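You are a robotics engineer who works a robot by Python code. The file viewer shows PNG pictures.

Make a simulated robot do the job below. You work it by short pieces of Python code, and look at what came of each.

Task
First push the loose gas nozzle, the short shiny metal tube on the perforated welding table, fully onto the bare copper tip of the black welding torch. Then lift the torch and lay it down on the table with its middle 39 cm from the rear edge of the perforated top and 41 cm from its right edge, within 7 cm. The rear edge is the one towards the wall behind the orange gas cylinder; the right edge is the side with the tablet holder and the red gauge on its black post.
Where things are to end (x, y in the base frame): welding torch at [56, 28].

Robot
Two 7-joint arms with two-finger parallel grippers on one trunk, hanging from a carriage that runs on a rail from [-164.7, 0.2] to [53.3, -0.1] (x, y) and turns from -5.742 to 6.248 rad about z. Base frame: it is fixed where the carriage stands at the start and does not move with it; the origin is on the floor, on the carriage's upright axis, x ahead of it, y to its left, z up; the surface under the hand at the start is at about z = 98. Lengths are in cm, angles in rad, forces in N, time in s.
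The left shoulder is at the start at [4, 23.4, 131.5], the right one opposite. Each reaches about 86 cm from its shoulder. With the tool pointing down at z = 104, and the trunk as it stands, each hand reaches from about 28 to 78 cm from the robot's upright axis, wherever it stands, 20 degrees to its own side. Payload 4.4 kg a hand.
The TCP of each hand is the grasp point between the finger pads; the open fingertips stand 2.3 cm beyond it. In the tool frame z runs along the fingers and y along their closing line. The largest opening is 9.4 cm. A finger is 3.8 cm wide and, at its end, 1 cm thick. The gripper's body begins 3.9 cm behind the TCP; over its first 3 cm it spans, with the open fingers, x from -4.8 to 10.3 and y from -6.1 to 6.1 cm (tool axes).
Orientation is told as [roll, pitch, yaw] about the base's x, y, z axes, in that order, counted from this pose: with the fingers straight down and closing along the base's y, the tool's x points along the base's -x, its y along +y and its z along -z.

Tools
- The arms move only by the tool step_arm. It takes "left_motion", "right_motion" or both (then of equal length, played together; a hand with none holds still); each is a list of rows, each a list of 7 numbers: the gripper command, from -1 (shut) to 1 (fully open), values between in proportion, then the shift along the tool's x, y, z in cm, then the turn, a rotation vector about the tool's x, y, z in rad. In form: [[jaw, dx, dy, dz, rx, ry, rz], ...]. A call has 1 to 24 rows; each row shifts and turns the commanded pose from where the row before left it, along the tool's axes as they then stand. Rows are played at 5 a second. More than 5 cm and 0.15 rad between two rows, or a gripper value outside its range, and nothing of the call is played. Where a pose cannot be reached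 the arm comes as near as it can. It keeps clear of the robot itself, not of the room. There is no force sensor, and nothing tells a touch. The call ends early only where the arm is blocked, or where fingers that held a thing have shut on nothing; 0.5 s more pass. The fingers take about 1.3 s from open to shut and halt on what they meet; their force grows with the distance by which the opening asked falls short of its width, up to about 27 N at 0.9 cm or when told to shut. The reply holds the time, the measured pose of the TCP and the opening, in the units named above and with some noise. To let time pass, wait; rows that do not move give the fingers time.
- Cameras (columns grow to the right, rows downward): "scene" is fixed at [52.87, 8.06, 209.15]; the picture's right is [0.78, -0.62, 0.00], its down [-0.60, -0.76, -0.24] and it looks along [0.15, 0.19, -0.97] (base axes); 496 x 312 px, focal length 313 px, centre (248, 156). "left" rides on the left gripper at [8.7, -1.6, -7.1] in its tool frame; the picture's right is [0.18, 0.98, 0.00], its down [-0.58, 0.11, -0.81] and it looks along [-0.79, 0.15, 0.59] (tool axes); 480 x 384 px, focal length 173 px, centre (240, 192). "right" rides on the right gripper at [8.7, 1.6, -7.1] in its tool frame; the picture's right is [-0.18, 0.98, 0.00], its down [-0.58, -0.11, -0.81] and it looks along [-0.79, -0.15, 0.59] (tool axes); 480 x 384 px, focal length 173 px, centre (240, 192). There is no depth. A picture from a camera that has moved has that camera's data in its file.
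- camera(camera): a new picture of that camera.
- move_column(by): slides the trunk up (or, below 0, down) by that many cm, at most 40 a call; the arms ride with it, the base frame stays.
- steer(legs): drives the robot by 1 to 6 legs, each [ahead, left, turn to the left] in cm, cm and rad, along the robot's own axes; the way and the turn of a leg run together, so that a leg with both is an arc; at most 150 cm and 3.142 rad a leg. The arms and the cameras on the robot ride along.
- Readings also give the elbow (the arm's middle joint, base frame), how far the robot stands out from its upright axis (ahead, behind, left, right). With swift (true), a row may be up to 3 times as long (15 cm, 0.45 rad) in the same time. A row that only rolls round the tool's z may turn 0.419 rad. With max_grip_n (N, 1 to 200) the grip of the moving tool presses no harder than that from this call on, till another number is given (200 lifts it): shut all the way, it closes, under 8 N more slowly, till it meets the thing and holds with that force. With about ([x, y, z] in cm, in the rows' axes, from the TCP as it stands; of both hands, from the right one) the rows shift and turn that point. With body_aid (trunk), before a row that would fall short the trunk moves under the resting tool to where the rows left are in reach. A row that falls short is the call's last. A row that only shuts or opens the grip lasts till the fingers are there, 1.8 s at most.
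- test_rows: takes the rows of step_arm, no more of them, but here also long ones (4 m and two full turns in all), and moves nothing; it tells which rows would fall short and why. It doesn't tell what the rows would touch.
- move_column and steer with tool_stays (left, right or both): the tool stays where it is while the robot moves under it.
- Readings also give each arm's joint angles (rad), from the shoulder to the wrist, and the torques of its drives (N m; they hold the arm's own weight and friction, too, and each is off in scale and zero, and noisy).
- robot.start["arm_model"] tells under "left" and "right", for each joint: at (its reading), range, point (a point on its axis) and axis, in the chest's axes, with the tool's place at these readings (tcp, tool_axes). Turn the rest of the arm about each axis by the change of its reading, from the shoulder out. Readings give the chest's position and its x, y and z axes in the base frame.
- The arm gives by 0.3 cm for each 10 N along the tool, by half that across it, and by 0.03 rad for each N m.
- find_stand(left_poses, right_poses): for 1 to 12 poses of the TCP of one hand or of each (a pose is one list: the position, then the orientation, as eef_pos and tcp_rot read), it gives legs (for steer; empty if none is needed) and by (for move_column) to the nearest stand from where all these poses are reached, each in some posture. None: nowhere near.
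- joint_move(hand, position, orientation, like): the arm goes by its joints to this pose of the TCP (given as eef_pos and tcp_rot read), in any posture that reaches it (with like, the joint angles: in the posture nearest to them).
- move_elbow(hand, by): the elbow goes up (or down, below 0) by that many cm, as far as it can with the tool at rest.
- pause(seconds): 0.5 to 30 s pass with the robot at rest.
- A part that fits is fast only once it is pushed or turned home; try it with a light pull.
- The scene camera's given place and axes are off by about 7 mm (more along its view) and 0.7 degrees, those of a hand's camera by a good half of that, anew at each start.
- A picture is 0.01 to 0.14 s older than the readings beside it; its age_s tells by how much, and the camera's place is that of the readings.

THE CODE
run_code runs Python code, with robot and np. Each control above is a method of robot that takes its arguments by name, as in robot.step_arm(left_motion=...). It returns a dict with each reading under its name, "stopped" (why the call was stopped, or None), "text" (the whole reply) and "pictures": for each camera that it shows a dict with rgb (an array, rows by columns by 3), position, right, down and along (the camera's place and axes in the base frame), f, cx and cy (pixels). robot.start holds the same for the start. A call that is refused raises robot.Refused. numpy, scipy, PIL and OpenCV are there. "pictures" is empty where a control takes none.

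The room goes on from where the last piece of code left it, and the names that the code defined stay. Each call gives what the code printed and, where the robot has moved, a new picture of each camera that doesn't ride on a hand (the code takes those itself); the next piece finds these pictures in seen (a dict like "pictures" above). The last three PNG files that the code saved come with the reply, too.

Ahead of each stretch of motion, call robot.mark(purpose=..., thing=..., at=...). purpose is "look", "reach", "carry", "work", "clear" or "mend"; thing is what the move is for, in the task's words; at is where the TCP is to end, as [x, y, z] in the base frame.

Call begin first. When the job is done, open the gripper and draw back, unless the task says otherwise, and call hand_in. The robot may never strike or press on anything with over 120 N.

Request:
begin()

```text
The code runs in /workdir/runs/start0.
time_s: 0.0
left_eef_pos: [37.59, 43.88, 123.7]
left_tcp_rot: [0.0, 0.0, -0.002]
left_gripper_width: 9.4
left_joint angles: [0.693, 1.335, -0.302, 2.112, 1.62, -2.009, 0.668]
left_joint torques: [12.19, 18.52, 6.42, 0.43, 0.01, -0.04, -0.03]
left_elbow: [12.41, 59.9, 126.03]
right_eef_pos: [62.15, -0.38, 133.89]
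right_tcp_rot: [-0.001, 0.001, -0.001]
right_gripper_width: 9.42
right_joint angles: [1.787, 0.068, -1.367, 0.944, -1.52, 1.873, -2.234]
right_joint torques: [26.85, 2.64, 5.36, 1.45, 0.07, 0.17, -0.01]
right_elbow: [40.53, -22.76, 140.21]
trunk travel left (down, up): [-45.2, 31.8]
robot x, y, heading: [0.06, 0.08, -0.001]
stands out: [67.5, 9.4, 67.5, 30.8]
chest position: [-0.0, 0.02, 131.64]
chest axes: [[1.0, 0.0, 0.0], [0.0, 1.0, 0.0], [0.0, 0.0, 1.0]]
at 0 s; pictures: scene
```

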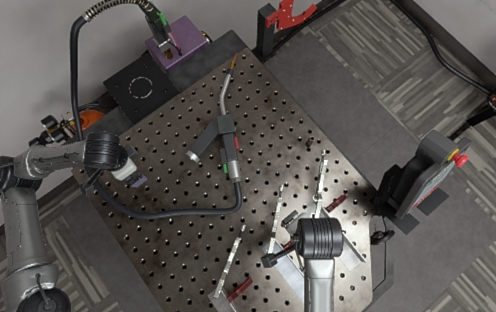

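```python
from PIL import Image
import cv2, json
print(robot.start.keys())
print(robot.start['arm_model'])
def save(p,name,s=3,box=None):
    im=Image.fromarray(p['rgb'] if isinstance(p,dict) else p)
    if box: im=im.crop(box)
    im=im.resize((int(im.width*s),int(im.height*s)),Image.LANCZOS)
    im.save(name)
S0=robot.camera(camera='scene')['pictures']['scene']
L0=robot.camera(camera='left')['pictures']['left']
R0=robot.camera(camera='right')['pictures']['right']
for p in (S0,L0,R0): print({k:v for k,v in p.items() if k!='rgb'})
save(S0,'s.png',3);save(L0,'l.png',2.5);save(R0,'r.png',2.5)
```

```text
dict_keys(['stopped', 'text', 'time_s', 'left_eef_pos', 'left_tcp_rot', 'left_gripper_width', 'left_joint angles', 'left_joint torques', 'left_elbow', 'right_eef_pos', 'right_tcp_rot', 'right_gripper_width', 'right_joint angles', 'right_joint torques', 'right_elbow', 'trunk travel left (down, up)', 'robot x, y, heading', 'stands out', 'chest position', 'chest axes', 'pictures', 'arm_model'])
{'left': {'at': [0.69237, 1.33483, -0.30281, 2.11255, 1.62054, -2.00835, 0.66829], 'range': [[-1.15192, 2.96706], [-0.40143, 2.56563], [-2.56563, 2.56563], [0.03491, 2.51327], [-2.86234, 2.86234], [-2.00713, 2.00713], [-3.00197, 3.00197]], 'point': [[4.0, 16.14, 0.0], [4.0, 23.44, 0.0], [5.68, 34.36, -2.02], [12.47, 59.63, -5.53], [21.76, 56.28, -0.98], [37.5, 43.86, 8.4], [37.5, 43.86, 2.9]], 'axis': [[0.0, -1.0, 0.0], [0.7697, 0.0, 0.6384], [-0.1493, -0.9723, 0.18], [0.3629, -0.2232, -0.9047], [-0.7111, 0.561, -0.4237], [-0.6194, -0.7851, 0.0001], [0.0001, 0.0001, 1.0]], 'slides': [False, False, False, False, False, False, False], 'tcp': [37.49, 43.86, -7.8], 'tool_axes': [[-1.0, -0.0003, 0.0001], [-0.0003, 1.0, -0.0001], [-0.0001, -0.0001, -1.0]]}, 'right': {'at': [1.78669, 0.06737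, -1.36677, 0.9451, -1.51931, 1.87239, -2.23402], 'range': [[-1.15192, 2.96706], [-0.40143, 2.56563], [-2.56563, 2.56563], [0.03491, 2.51327], [-2.86234, 2.86234], [-2.00713, 2.00713], [-3.00197, 3.00197]], 'point': [[4.0, -16.14, 0.0], [4.0, -23.43, 0.0], [14.95, -24.19, 2.4], [40.56, -22.9, 8.67], [49.12, -17.02, 11.92], [62.13, -0.37, 18.5], [62.13, -0.37, 13.0]], 'axis': [[0.0, -1.0, 0.0], [0.2143, 0.0, -0.9768], [0.9746, -0.0674, 0.2138], [-0.2232, -0.2022, 0.9536], [0.5878, 0.7525, 0.2971], [-0.7881, 0.6156, 0.0], [0.0, 0.0001, -1.0]], 'slides': [False, False, False, False, False, False, False], 'tcp': [62.13, -0.37, 2.3], 'tool_axes': [[-1.0, 0.0, 0.0], [0.0, 1.0, 0.0001], [0.0, 0.0001, -1.0]]}}
{'position': array([ 52.87,   8.06, 209.15]), 'right': array([ 0.7836, -0.6212,  0.    ]), 'down': array([-0.6033, -0.7609, -0.2389]), 'along': array([ 0.1484,  0.1872, -0.971 ]), 'f': 312.6, 'cx': 248.0, 'cy': 156.0, 'age_s': 0.085}
{'position': array([ 28.91,  42.27, 130.93]), 'right': array([-0.1854,  0.9827,  0.    ]), 'down': array([0.582 , 0.1097, 0.8057]), 'along': array([ 0.7917,  0.1494, -0.5923]), 'f': 172.6, 'cx': 240.0, 'cy': 192.0, 'age_s': 0.101}
{'position': array([ 53.31,   1.4 , 140.88]), 'right': array([1.834e-01, 9.830e-01, 2.000e-04]), 'down': array([ 0.5807, -0.1086,  0.8069]), 'along': array([ 0.7932, -0.1479, -0.5907]), 'f': 172.6, 'cx': 240.0, 'cy': 192.0, 'age_s': 0.091}
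at 0 s; pictures: s.png, l.png, r.png
```

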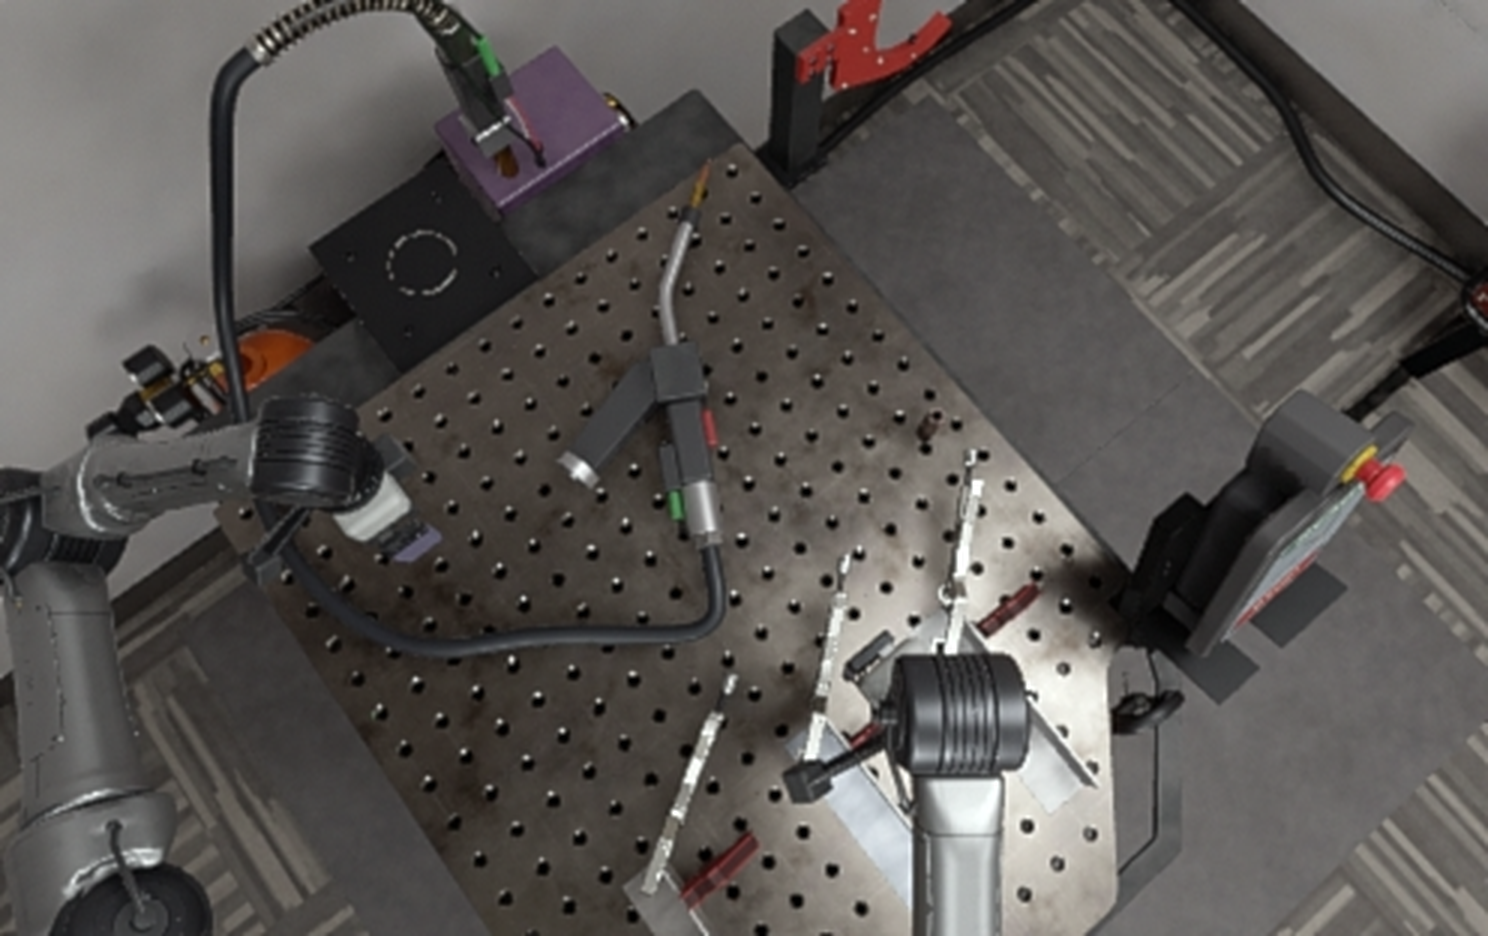

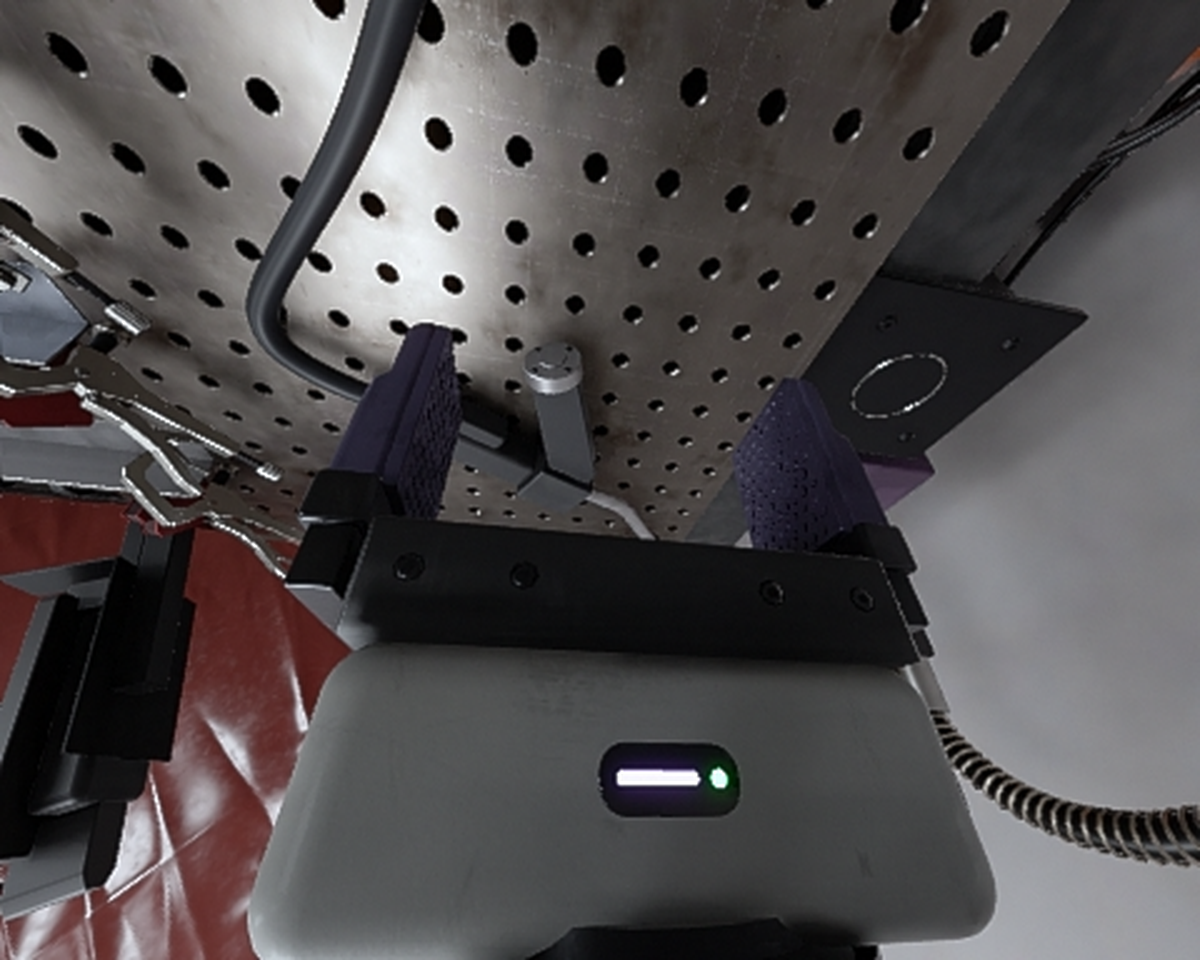

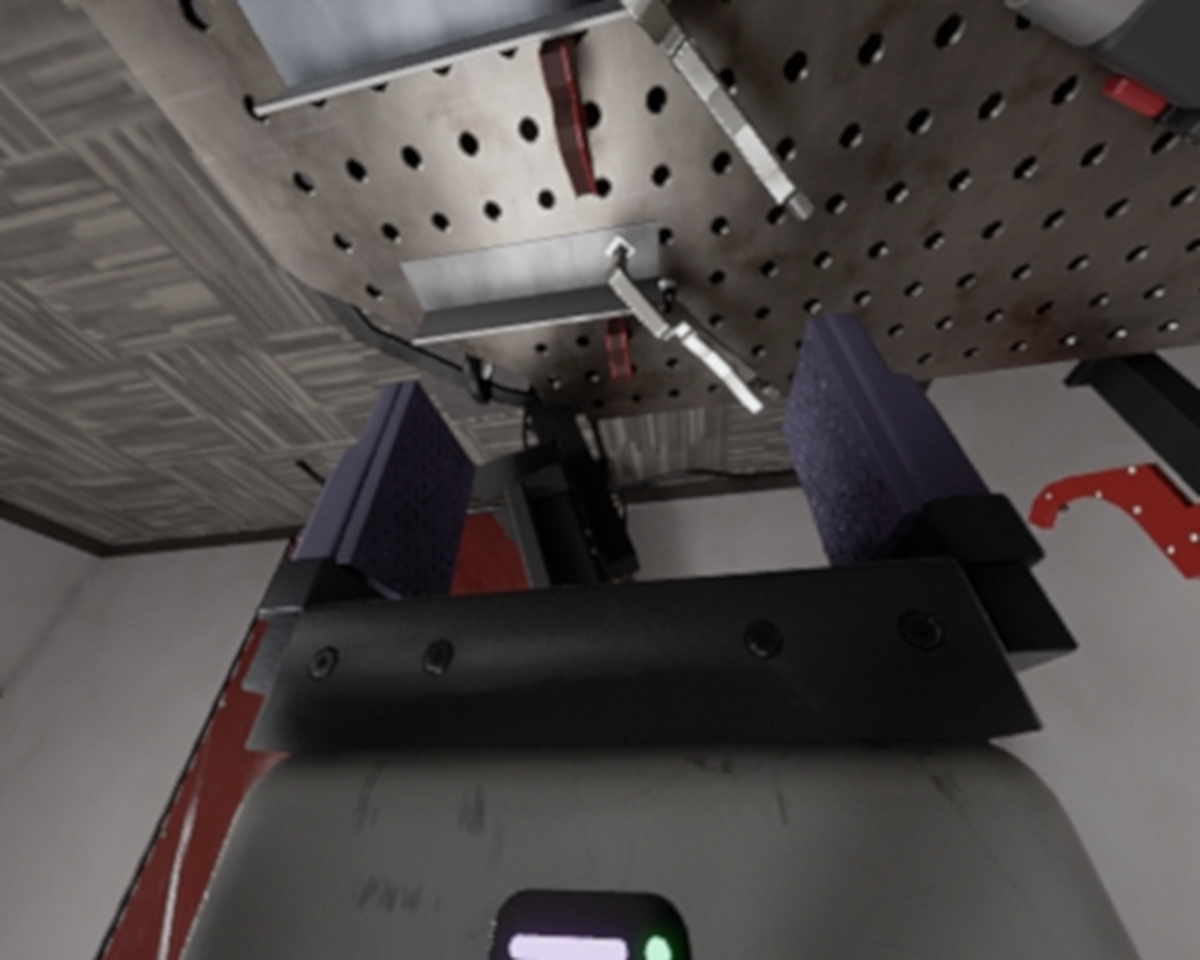

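```python
def grab(cam,n=8):
    ps=[robot.camera(camera=cam)['pictures'][cam] for i in range(n)]
    p=dict(ps[0]); p['rgb']=np.mean([q['rgb'].astype(float) for q in ps],0).round().astype(np.uint8)
    for k in ('position','right','down','along'): p[k]=np.mean([q[k] for q in ps],0)
    return p
def ray(p,u,v):
    d=np.array(p['along'])+np.array(p['right'])*(u-p['cx'])/p['f']+np.array(p['down'])*(v-p['cy'])/p['f']
    return np.array(p['position']),d/np.linalg.norm(d)
def hit(p,u,v,z):
    o,d=ray(p,u,v); return o+d*(z-o[2])/d[2]
def proj(p,X):
    d=np.array(X,float)-p['position']; a=d@p['along']
    return np.stack([p['cx']+p['f']*(d@p['right'])/a,p['cy']+p['f']*(d@p['down'])/a],-1)
np.set_printoptions(precision=2,suppress=True)
S0=grab('scene',12);L0=grab('left');R0=grab('right')
def gam(p,g=0.65):
    a=p['rgb'] if isinstance(p,dict) else p
    return (255*(a/255.)**g).astype(np.uint8)
save(gam(S0),'a.png',14,(280,115,350,175))
save(gam(S0),'b.png',7,(170,35,290,200))
save(gam(R0),'c.png',5,(240,60,480,220))
for n,(u,v) in dict(noz=(310,143),tip=(237,54),corner=(247,47),body=(226,124),rear=(236,180),flange=(192,156)).items():
    print(n,hit(S0,u,v,98),hit(S0,u,v,101))
```

```text
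noz [90.91 19.12 98.  ] [ 89.88  18.82 101.  ]
tip [92.41 64.98 98.  ] [ 91.34  63.44 101.  ]
corner [97.48 64.97 98.  ] [ 96.27  63.43 101.  ]
body [71.07 44.32 98.  ] [ 70.58  43.34 101.  ]
rear [60.96 25.21 98.  ] [ 60.74  24.74 101.  ]
flange [53.79 42.23 98.  ] [ 53.76  41.31 101.  ]
at 0 s; pictures: a.png, b.png, c.png
```

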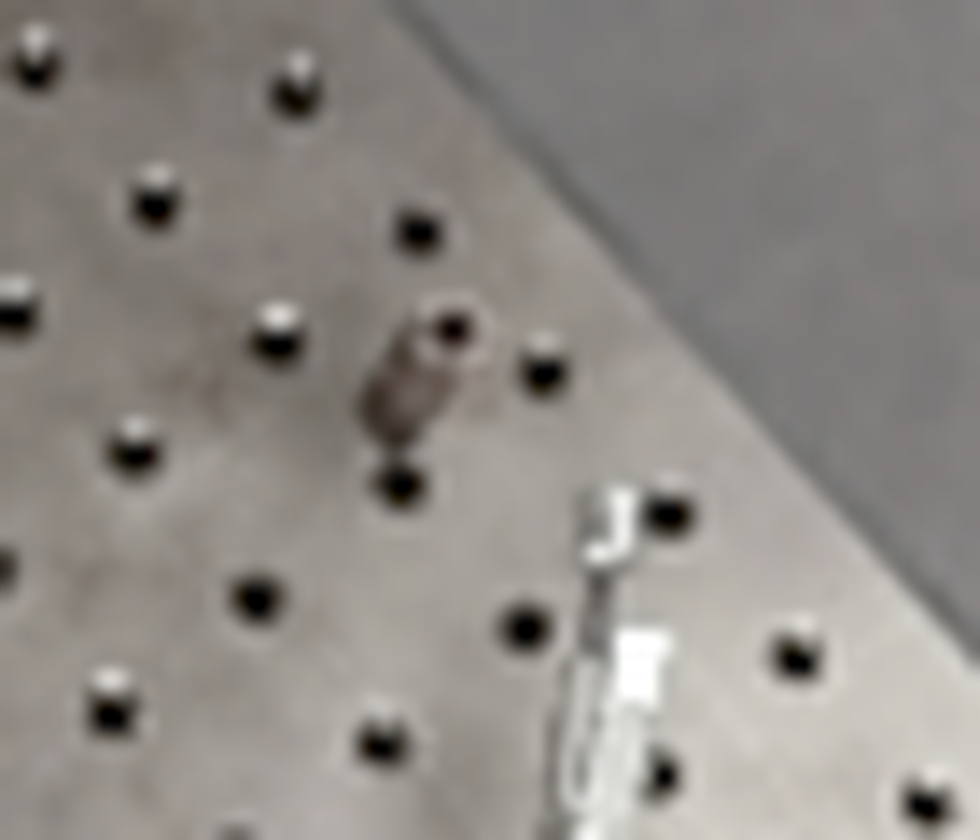

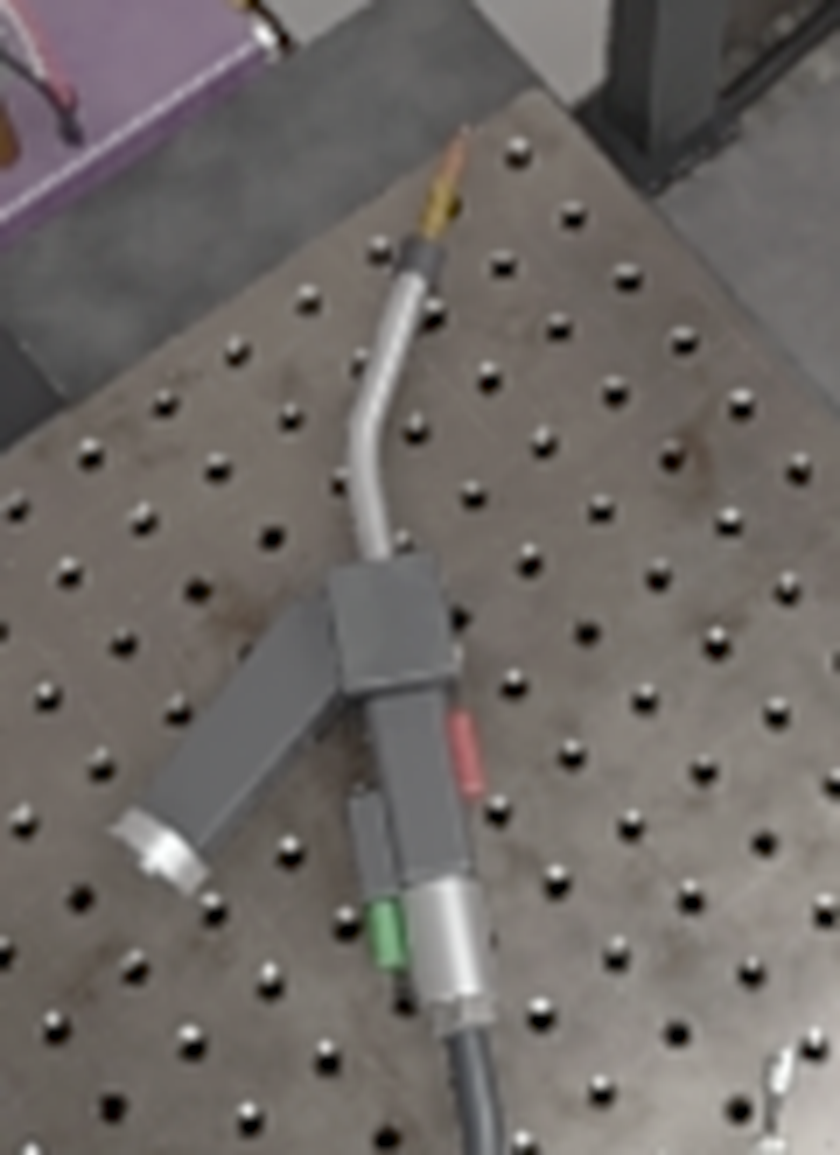

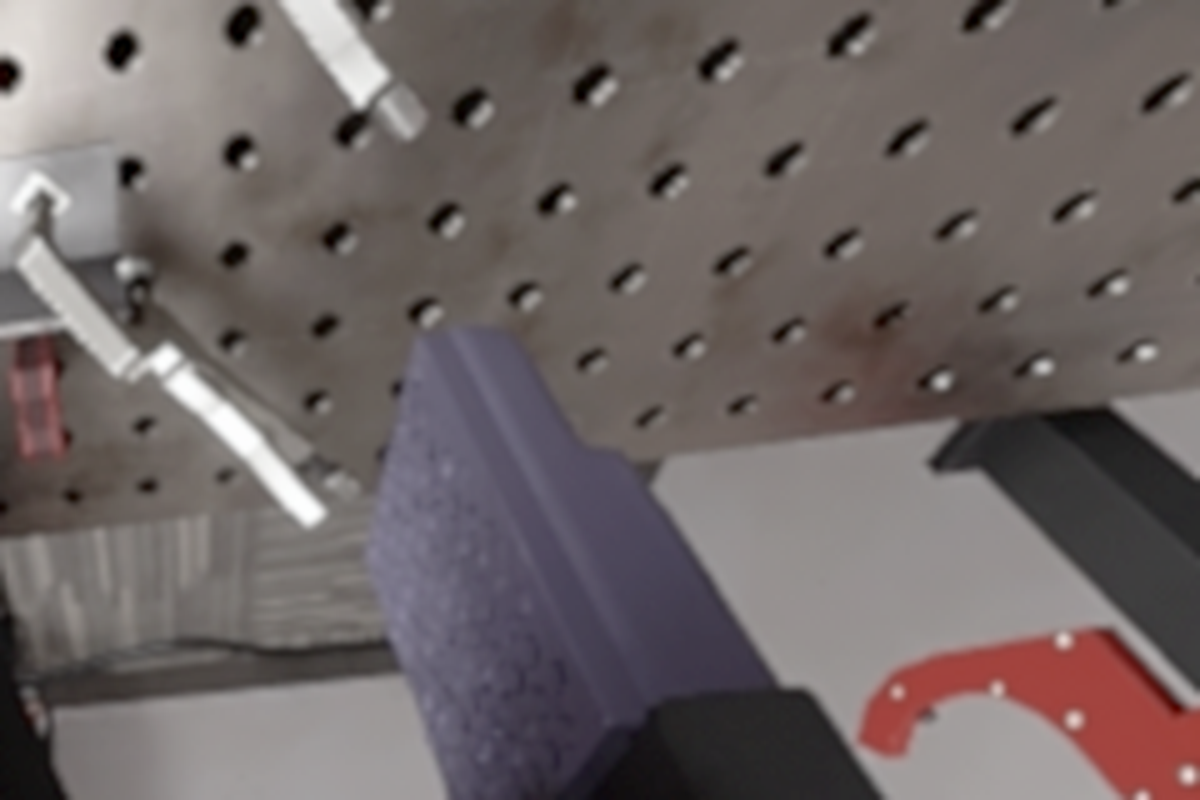

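```python
from PIL import ImageDraw
def rect(p,z,x0=15,x1=115,y0=-35,y1=85,s=10,grid=10):
    xs=np.arange(x0,x1,1/s); ys=np.arange(y1,y0,-1/s)
    X,Y=np.meshgrid(xs,ys); P=np.stack([X,Y,np.full_like(X,z)],-1)
    uv=proj(p,P).astype(np.float32)-0.5
    im=cv2.remap(gam(p),uv[...,0],uv[...,1],cv2.INTER_CUBIC)
    im[((P-p['position'])@p['along'])<0]=0
    im=Image.fromarray(im); d=ImageDraw.Draw(im)
    if grid:
        for x in np.arange(np.ceil(x0/grid)*grid,x1,grid):
            d.line([((x-x0)*s,0),((x-x0)*s,im.height)],fill=(0,200,255),width=1); d.text(((x-x0)*s+2,2),str(x),fill=(255,255,0))
        for y in np.arange(np.ceil(y0/grid)*grid,y1,grid):
            d.line([(0,(y1-y)*s),(im.width,(y1-y)*s)],fill=(0,200,255),width=1); d.text((2,(y1-y)*s+2),str(y),fill=(255,255,0))
    return im
rect(S0,98).save('a.png'); rect(L0,98).save('b.png'); rect(R0,98).save('c.png')
```

```text
at 0 s; pictures: a.png, b.png, c.png
```

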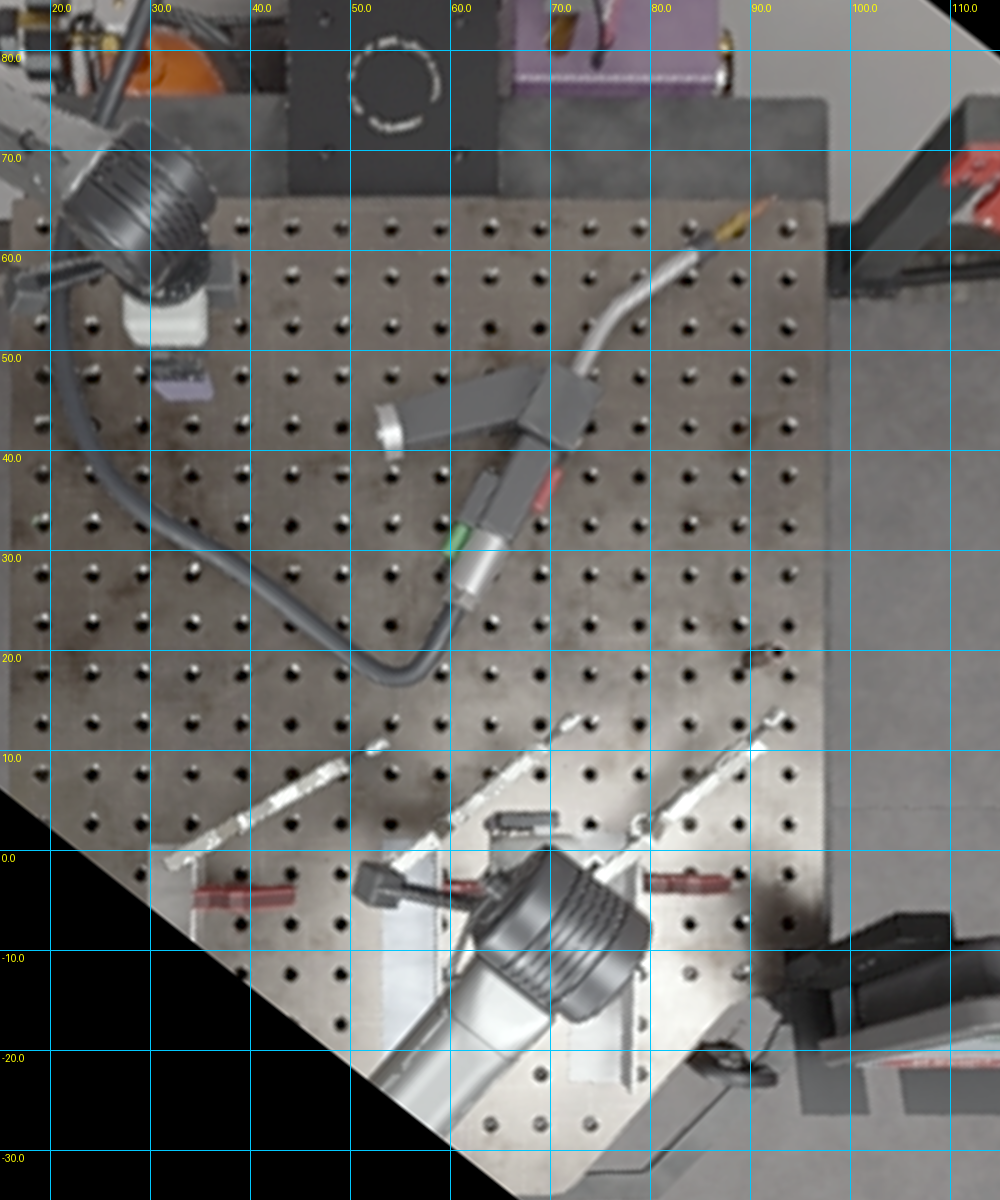

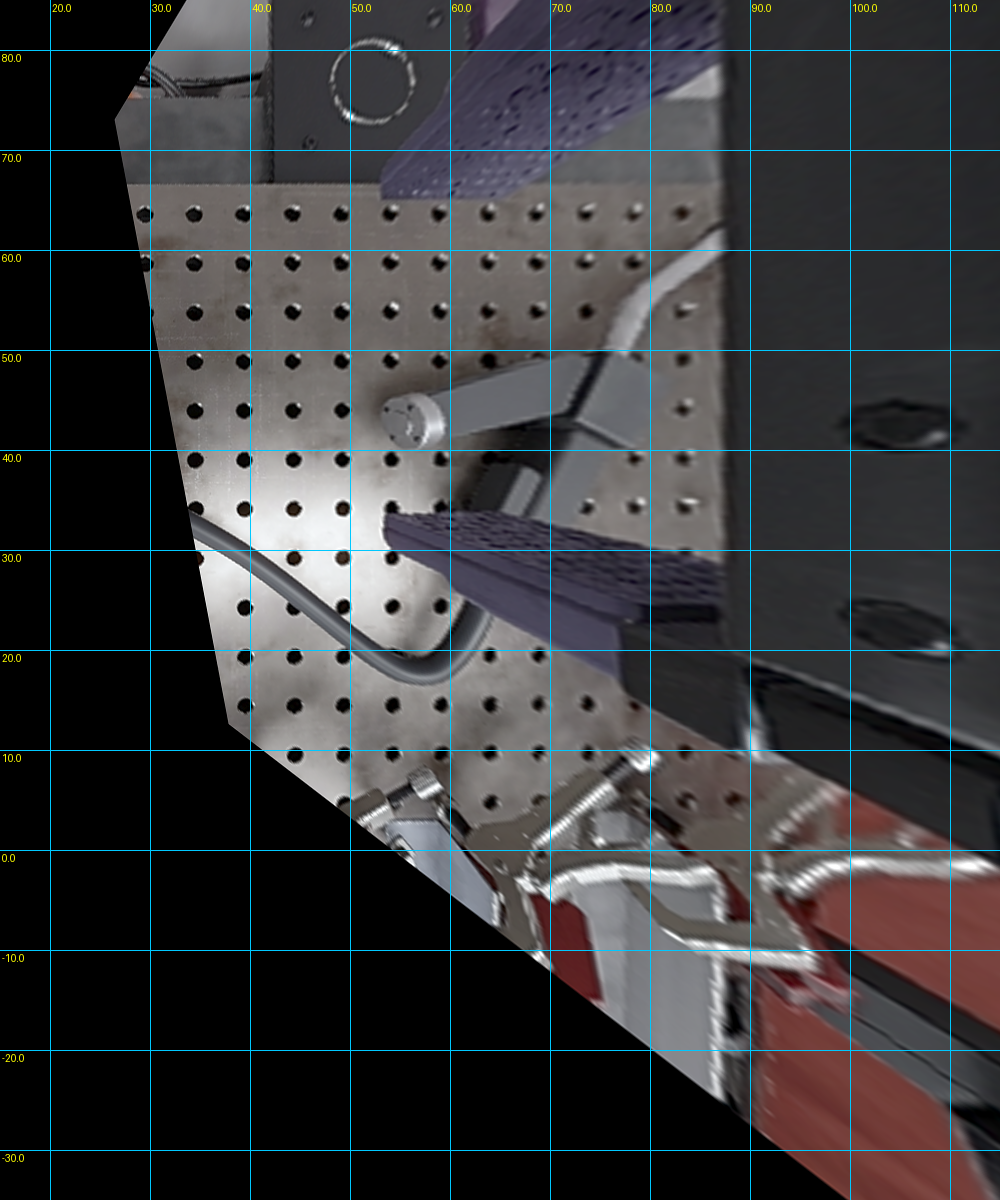

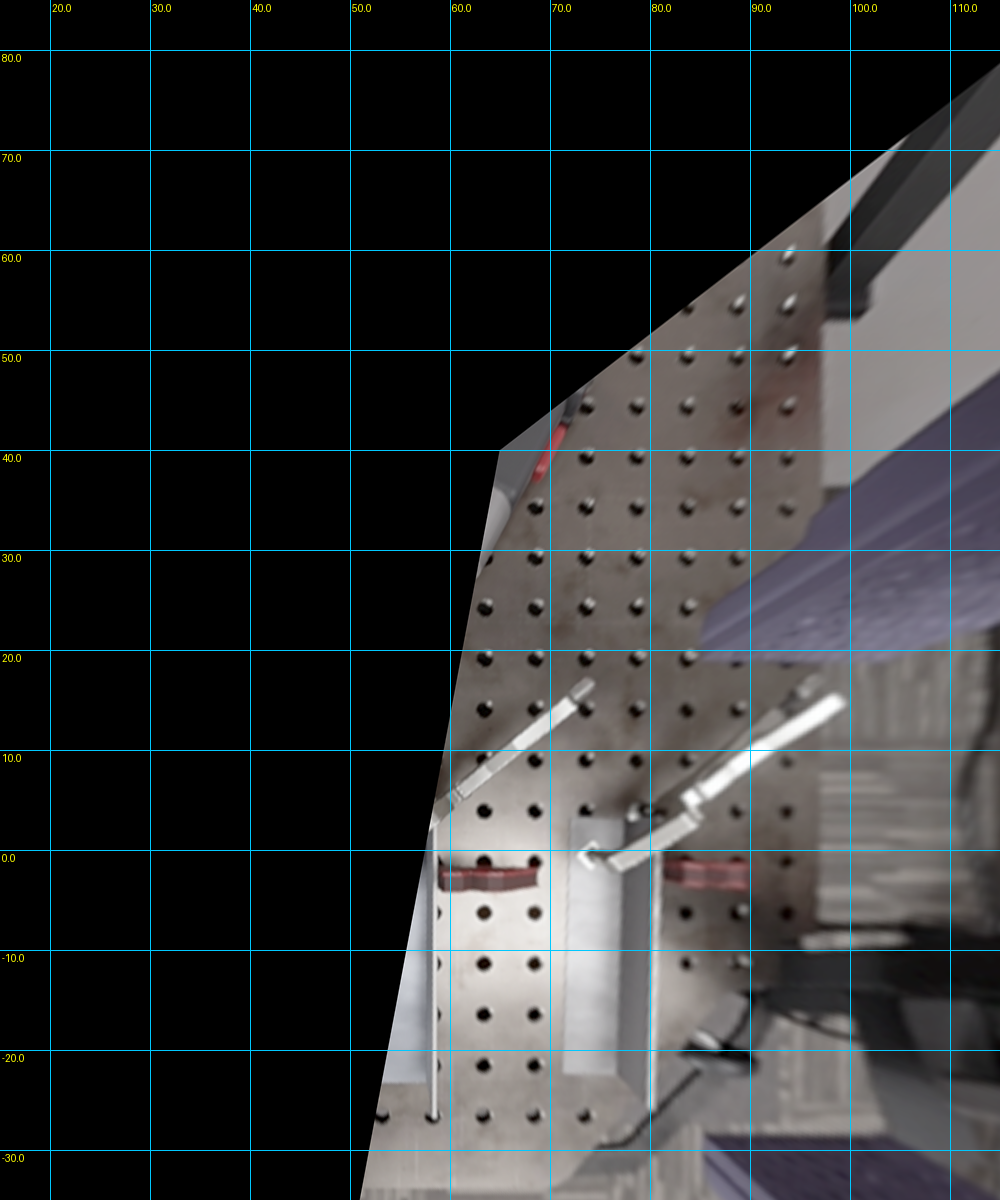

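```python
from scipy.spatial.transform import Rotation as Rot
from scipy.optimize import least_squares
from scipy import ndimage as ndi
TAB=np.array([18.9,64.0,97.8,0.0])  # first hole x,y, z, yaw
def hole(i,j,T=None):
    T=TAB if T is None else T
    c,s=np.cos(T[3]),np.sin(T[3]); i=np.asarray(i,float); j=np.asarray(j,float)
    dx=5*(i-8); dy=-5*(j-7)
    return np.stack([T[0]+40+c*dx-s*dy,T[1]-35+s*dx+c*dy,T[2]+0*dx],-1)
def camR(p): return np.stack([p['right'],p['down'],p['along']],1)
def withpose(p,pos,R):
    q=dict(p); q['position']=np.array(pos); q['right'],q['down'],q['along']=R[:,0],R[:,1],R[:,2]; return q
def adj(p,x): return withpose(p,p['position']+x[:3],Rot.from_rotvec(x[3:6]).as_matrix()@Rot.from_matrix(camR(p)).as_matrix())
def detect(p,search=1.0,r=0.8,thr=0.6,dmax=200):
    g=np.log(p['rgb'].astype(np.float32).mean(2)+25); H,W=g.shape; s=16; out=[]
    h=int((search+r+0.4)*s); ax=np.arange(-h,h+1)/s; X,Y=np.meshgrid(ax,ax)
    th=np.linspace(0,2*np.pi,32,endpoint=False); m=int(search*s)
    for i in range(16):
        for j in range(19):
            c=hole(i,j)
            if (c-p['position'])@p['along']<4 or np.linalg.norm(c-p['position'])>dmax: continue
            uv=(proj(p,np.stack([X+c[0],Y+c[1],0*X+c[2]],-1))-0.5).astype(np.float32)
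            if uv[...,0].min()<0 or uv[...,1].min()<0 or uv[...,0].max()>W-1 or uv[...,1].max()>H-1: continue
            a=cv2.GaussianBlur(cv2.remap(g,uv[...,0],uv[...,1],cv2.INTER_CUBIC),(0,0),1.2)
            gy,gx=np.gradient(a); sc=np.zeros((2*m+1,2*m+1)); st=sc.copy()
            for t in th:
                ox,oy=int(round(r*s*np.cos(t))),int(round(r*s*np.sin(t)))
                sl=(slice(h-m+oy,h+m+1+oy),slice(h-m+ox,h+m+1+ox))
                sc+=np.sqrt(np.abs(gx[sl]*np.cos(t)+gy[sl]*np.sin(t))); st+=np.sqrt(np.abs(-gx[sl]*np.sin(t)+gy[sl]*np.cos(t)))
            q=cv2.GaussianBlur((sc-st)/32,(0,0),1.0); k=np.unravel_index(q.argmax(),q.shape)
            if min(k)==0 or max(k)==2*m: continue
            if st[k]/sc[k]>thr or q[k]<0.07: continue
            P=c+np.array([(k[1]-m)/s,(k[0]-m)/s,0]); out.append((i,j,*proj(p,P)))
    return np.array(out)
def pnp(p,D):
    f=lambda x:np.r_[(proj(adj(p,x),hole(D[:,0],D[:,1]))-D[:,2:]).ravel()/0.3,x[:3]/1.5,x[3:]/0.03]
    r=least_squares(f,np.zeros(6),loss='soft_l1'); e=r.fun[:-6]*0.3
    print(len(D),'holes; shift',r.x[:3],'rot deg',np.degrees(r.x[3:]),'med err',np.median(np.abs(e)).round(2))
    return adj(p,r.x)
def showdet(p,D,name,s=2.5):
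    im=Image.fromarray(gam(p)); im=im.resize((int(im.width*s),int(im.height*s)),Image.LANCZOS); d=ImageDraw.Draw(im)
    for i,j,u,v in D: d.ellipse([u*s-2,v*s-2,u*s+2,v*s+2],fill=(0,255,0))
    im.save(name)
Sg=adj(S0,np.array([0,1.5,0,0,0,0])); DS=detect(Sg); Sc=pnp(S0,DS)
DL0=detect(L0); Lc=pnp(L0,DL0); DR0=detect(R0); Rc=pnp(R0,DR0)
showdet(S0,DS,'a.png');showdet(L0,DL0,'b.png');showdet(R0,DR0,'c.png')
```

```text
192 holes; shift [-0.62  0.21  0.23] rot deg [ 0.63 -0.23  0.  ] med err 0.14
91 holes; shift [-0.81  0.04  0.26] rot deg [ 0.04 -0.3  -0.26] med err 0.16
67 holes; shift [ 0.27  0.02 -1.03] rot deg [ 0.08 -0.59  0.17] med err 0.19
at 0 s; pictures: a.png, b.png, c.png
```

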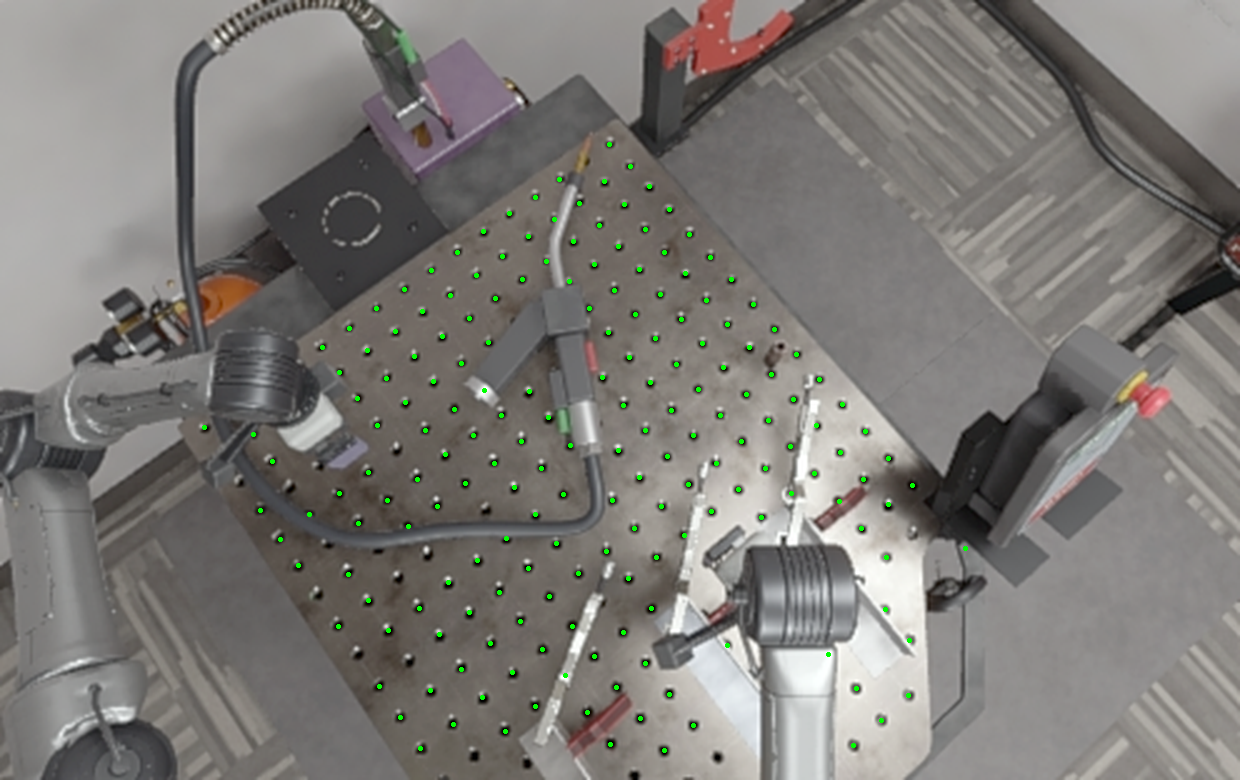

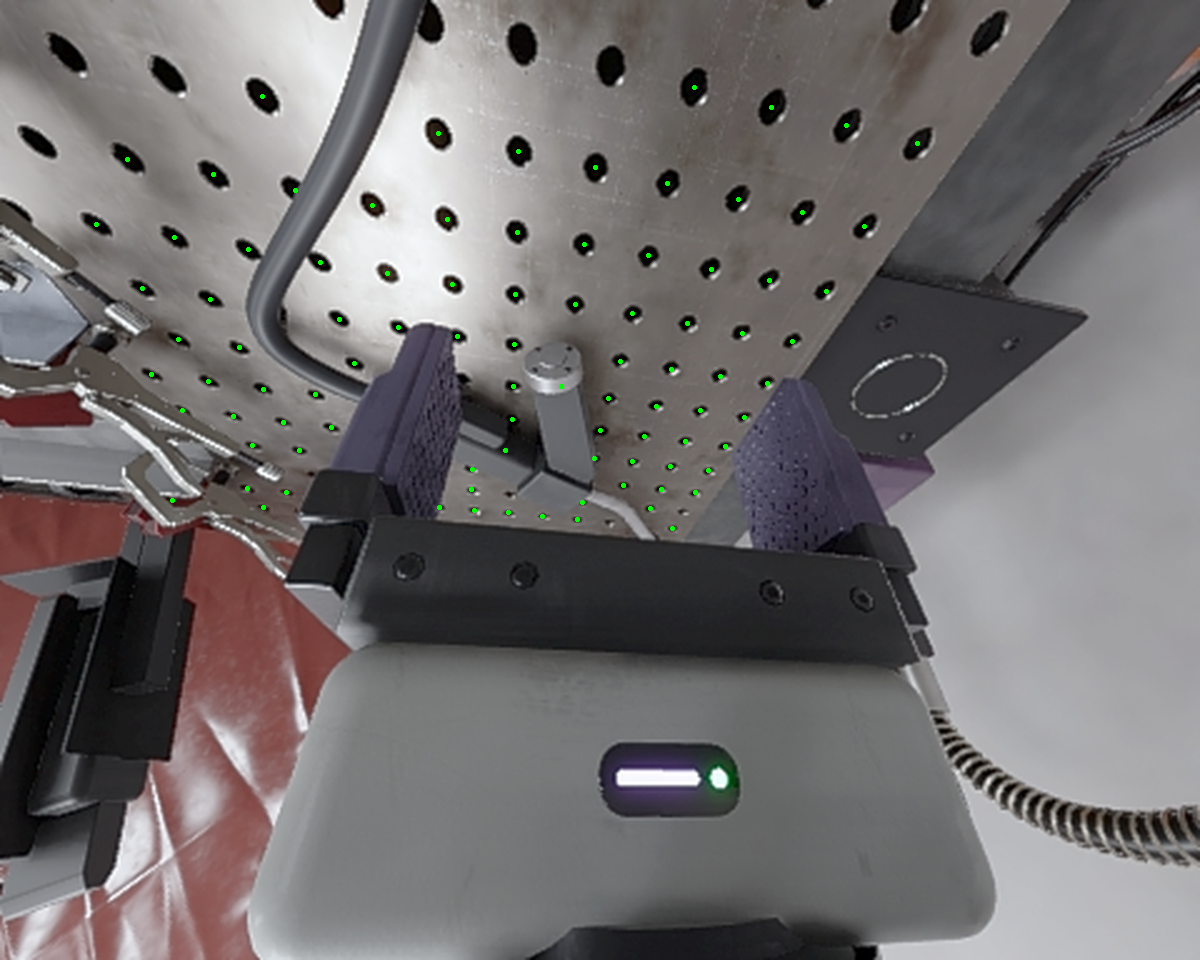

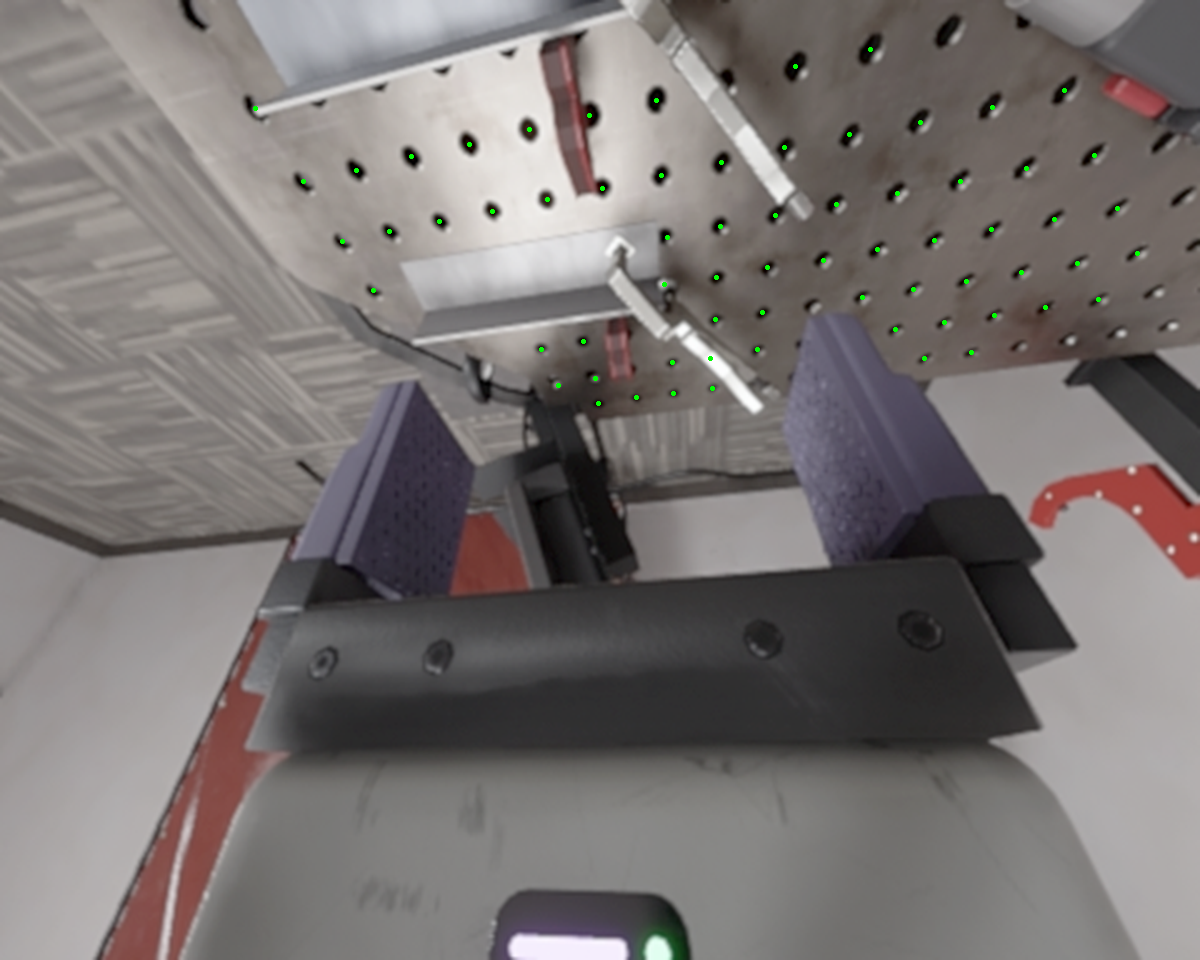

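```python
TAB[2]=98.0
Sc=pnp(S0,DS);Lc=pnp(L0,DL0);Rc=pnp(R0,DR0)
def zoom(p,name,box,s,g=0.6,step=10,pts=None,lines=None):
    im=Image.fromarray(gam(p,g)).crop(box); im=im.resize((int(im.width*s),int(im.height*s)),Image.BICUBIC); d=ImageDraw.Draw(im)
    for u in range(-(-box[0]//step)*step,box[2],step):
        d.text(((u-box[0])*s+2,2),str(u),fill=(255,255,0))
        for v in range(-(-box[1]//step)*step,box[3],step):
            x,y=(u-box[0])*s,(v-box[1])*s; d.line([x-3,y,x+3,y],fill=(0,200,255)); d.line([x,y-3,x,y+3],fill=(0,200,255))
    for v in range(-(-box[1]//step)*step,box[3],step): d.text((2,(v-box[1])*s+2),str(v),fill=(255,255,0))
    if pts is not None:
        for u,v in proj(p,np.array(pts)):
            x,y=(u-box[0])*s,(v-box[1])*s; d.ellipse([x-2,y-2,x+2,y+2],fill=(0,255,0))
    if lines is not None:
        for ln in lines:
            d.line([((u-box[0])*s,(v-box[1])*s) for u,v in proj(p,np.array(ln))],fill=(0,255,0))
    im.save(name)
def tri(*obs):
    A=np.zeros((3,3));b=np.zeros(3)
    for p,u,v in obs:
        o,d=ray(p,u,v); M=np.eye(3)-np.outer(d,d); A+=M;b+=M@o
    X=np.linalg.solve(A,b); return X,[ (proj(p,X)-[u,v]).round(1).tolist() for p,u,v in obs]
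zoom(Lc,'a.png',(170,125,280,225),10)
zoom(Sc,'b.png',(180,105,255,190),13)
zoom(Lc,'c.png',(0,80,140,380),4,step=20)
```

```text
192 holes; shift [-0.62  0.21  0.43] rot deg [ 0.63 -0.23  0.  ] med err 0.14
91 holes; shift [-0.81  0.04  0.46] rot deg [ 0.04 -0.3  -0.26] med err 0.16
67 holes; shift [ 0.27  0.02 -0.83] rot deg [ 0.08 -0.59  0.17] med err 0.19
at 0 s; pictures: a.png, b.png, c.png
```

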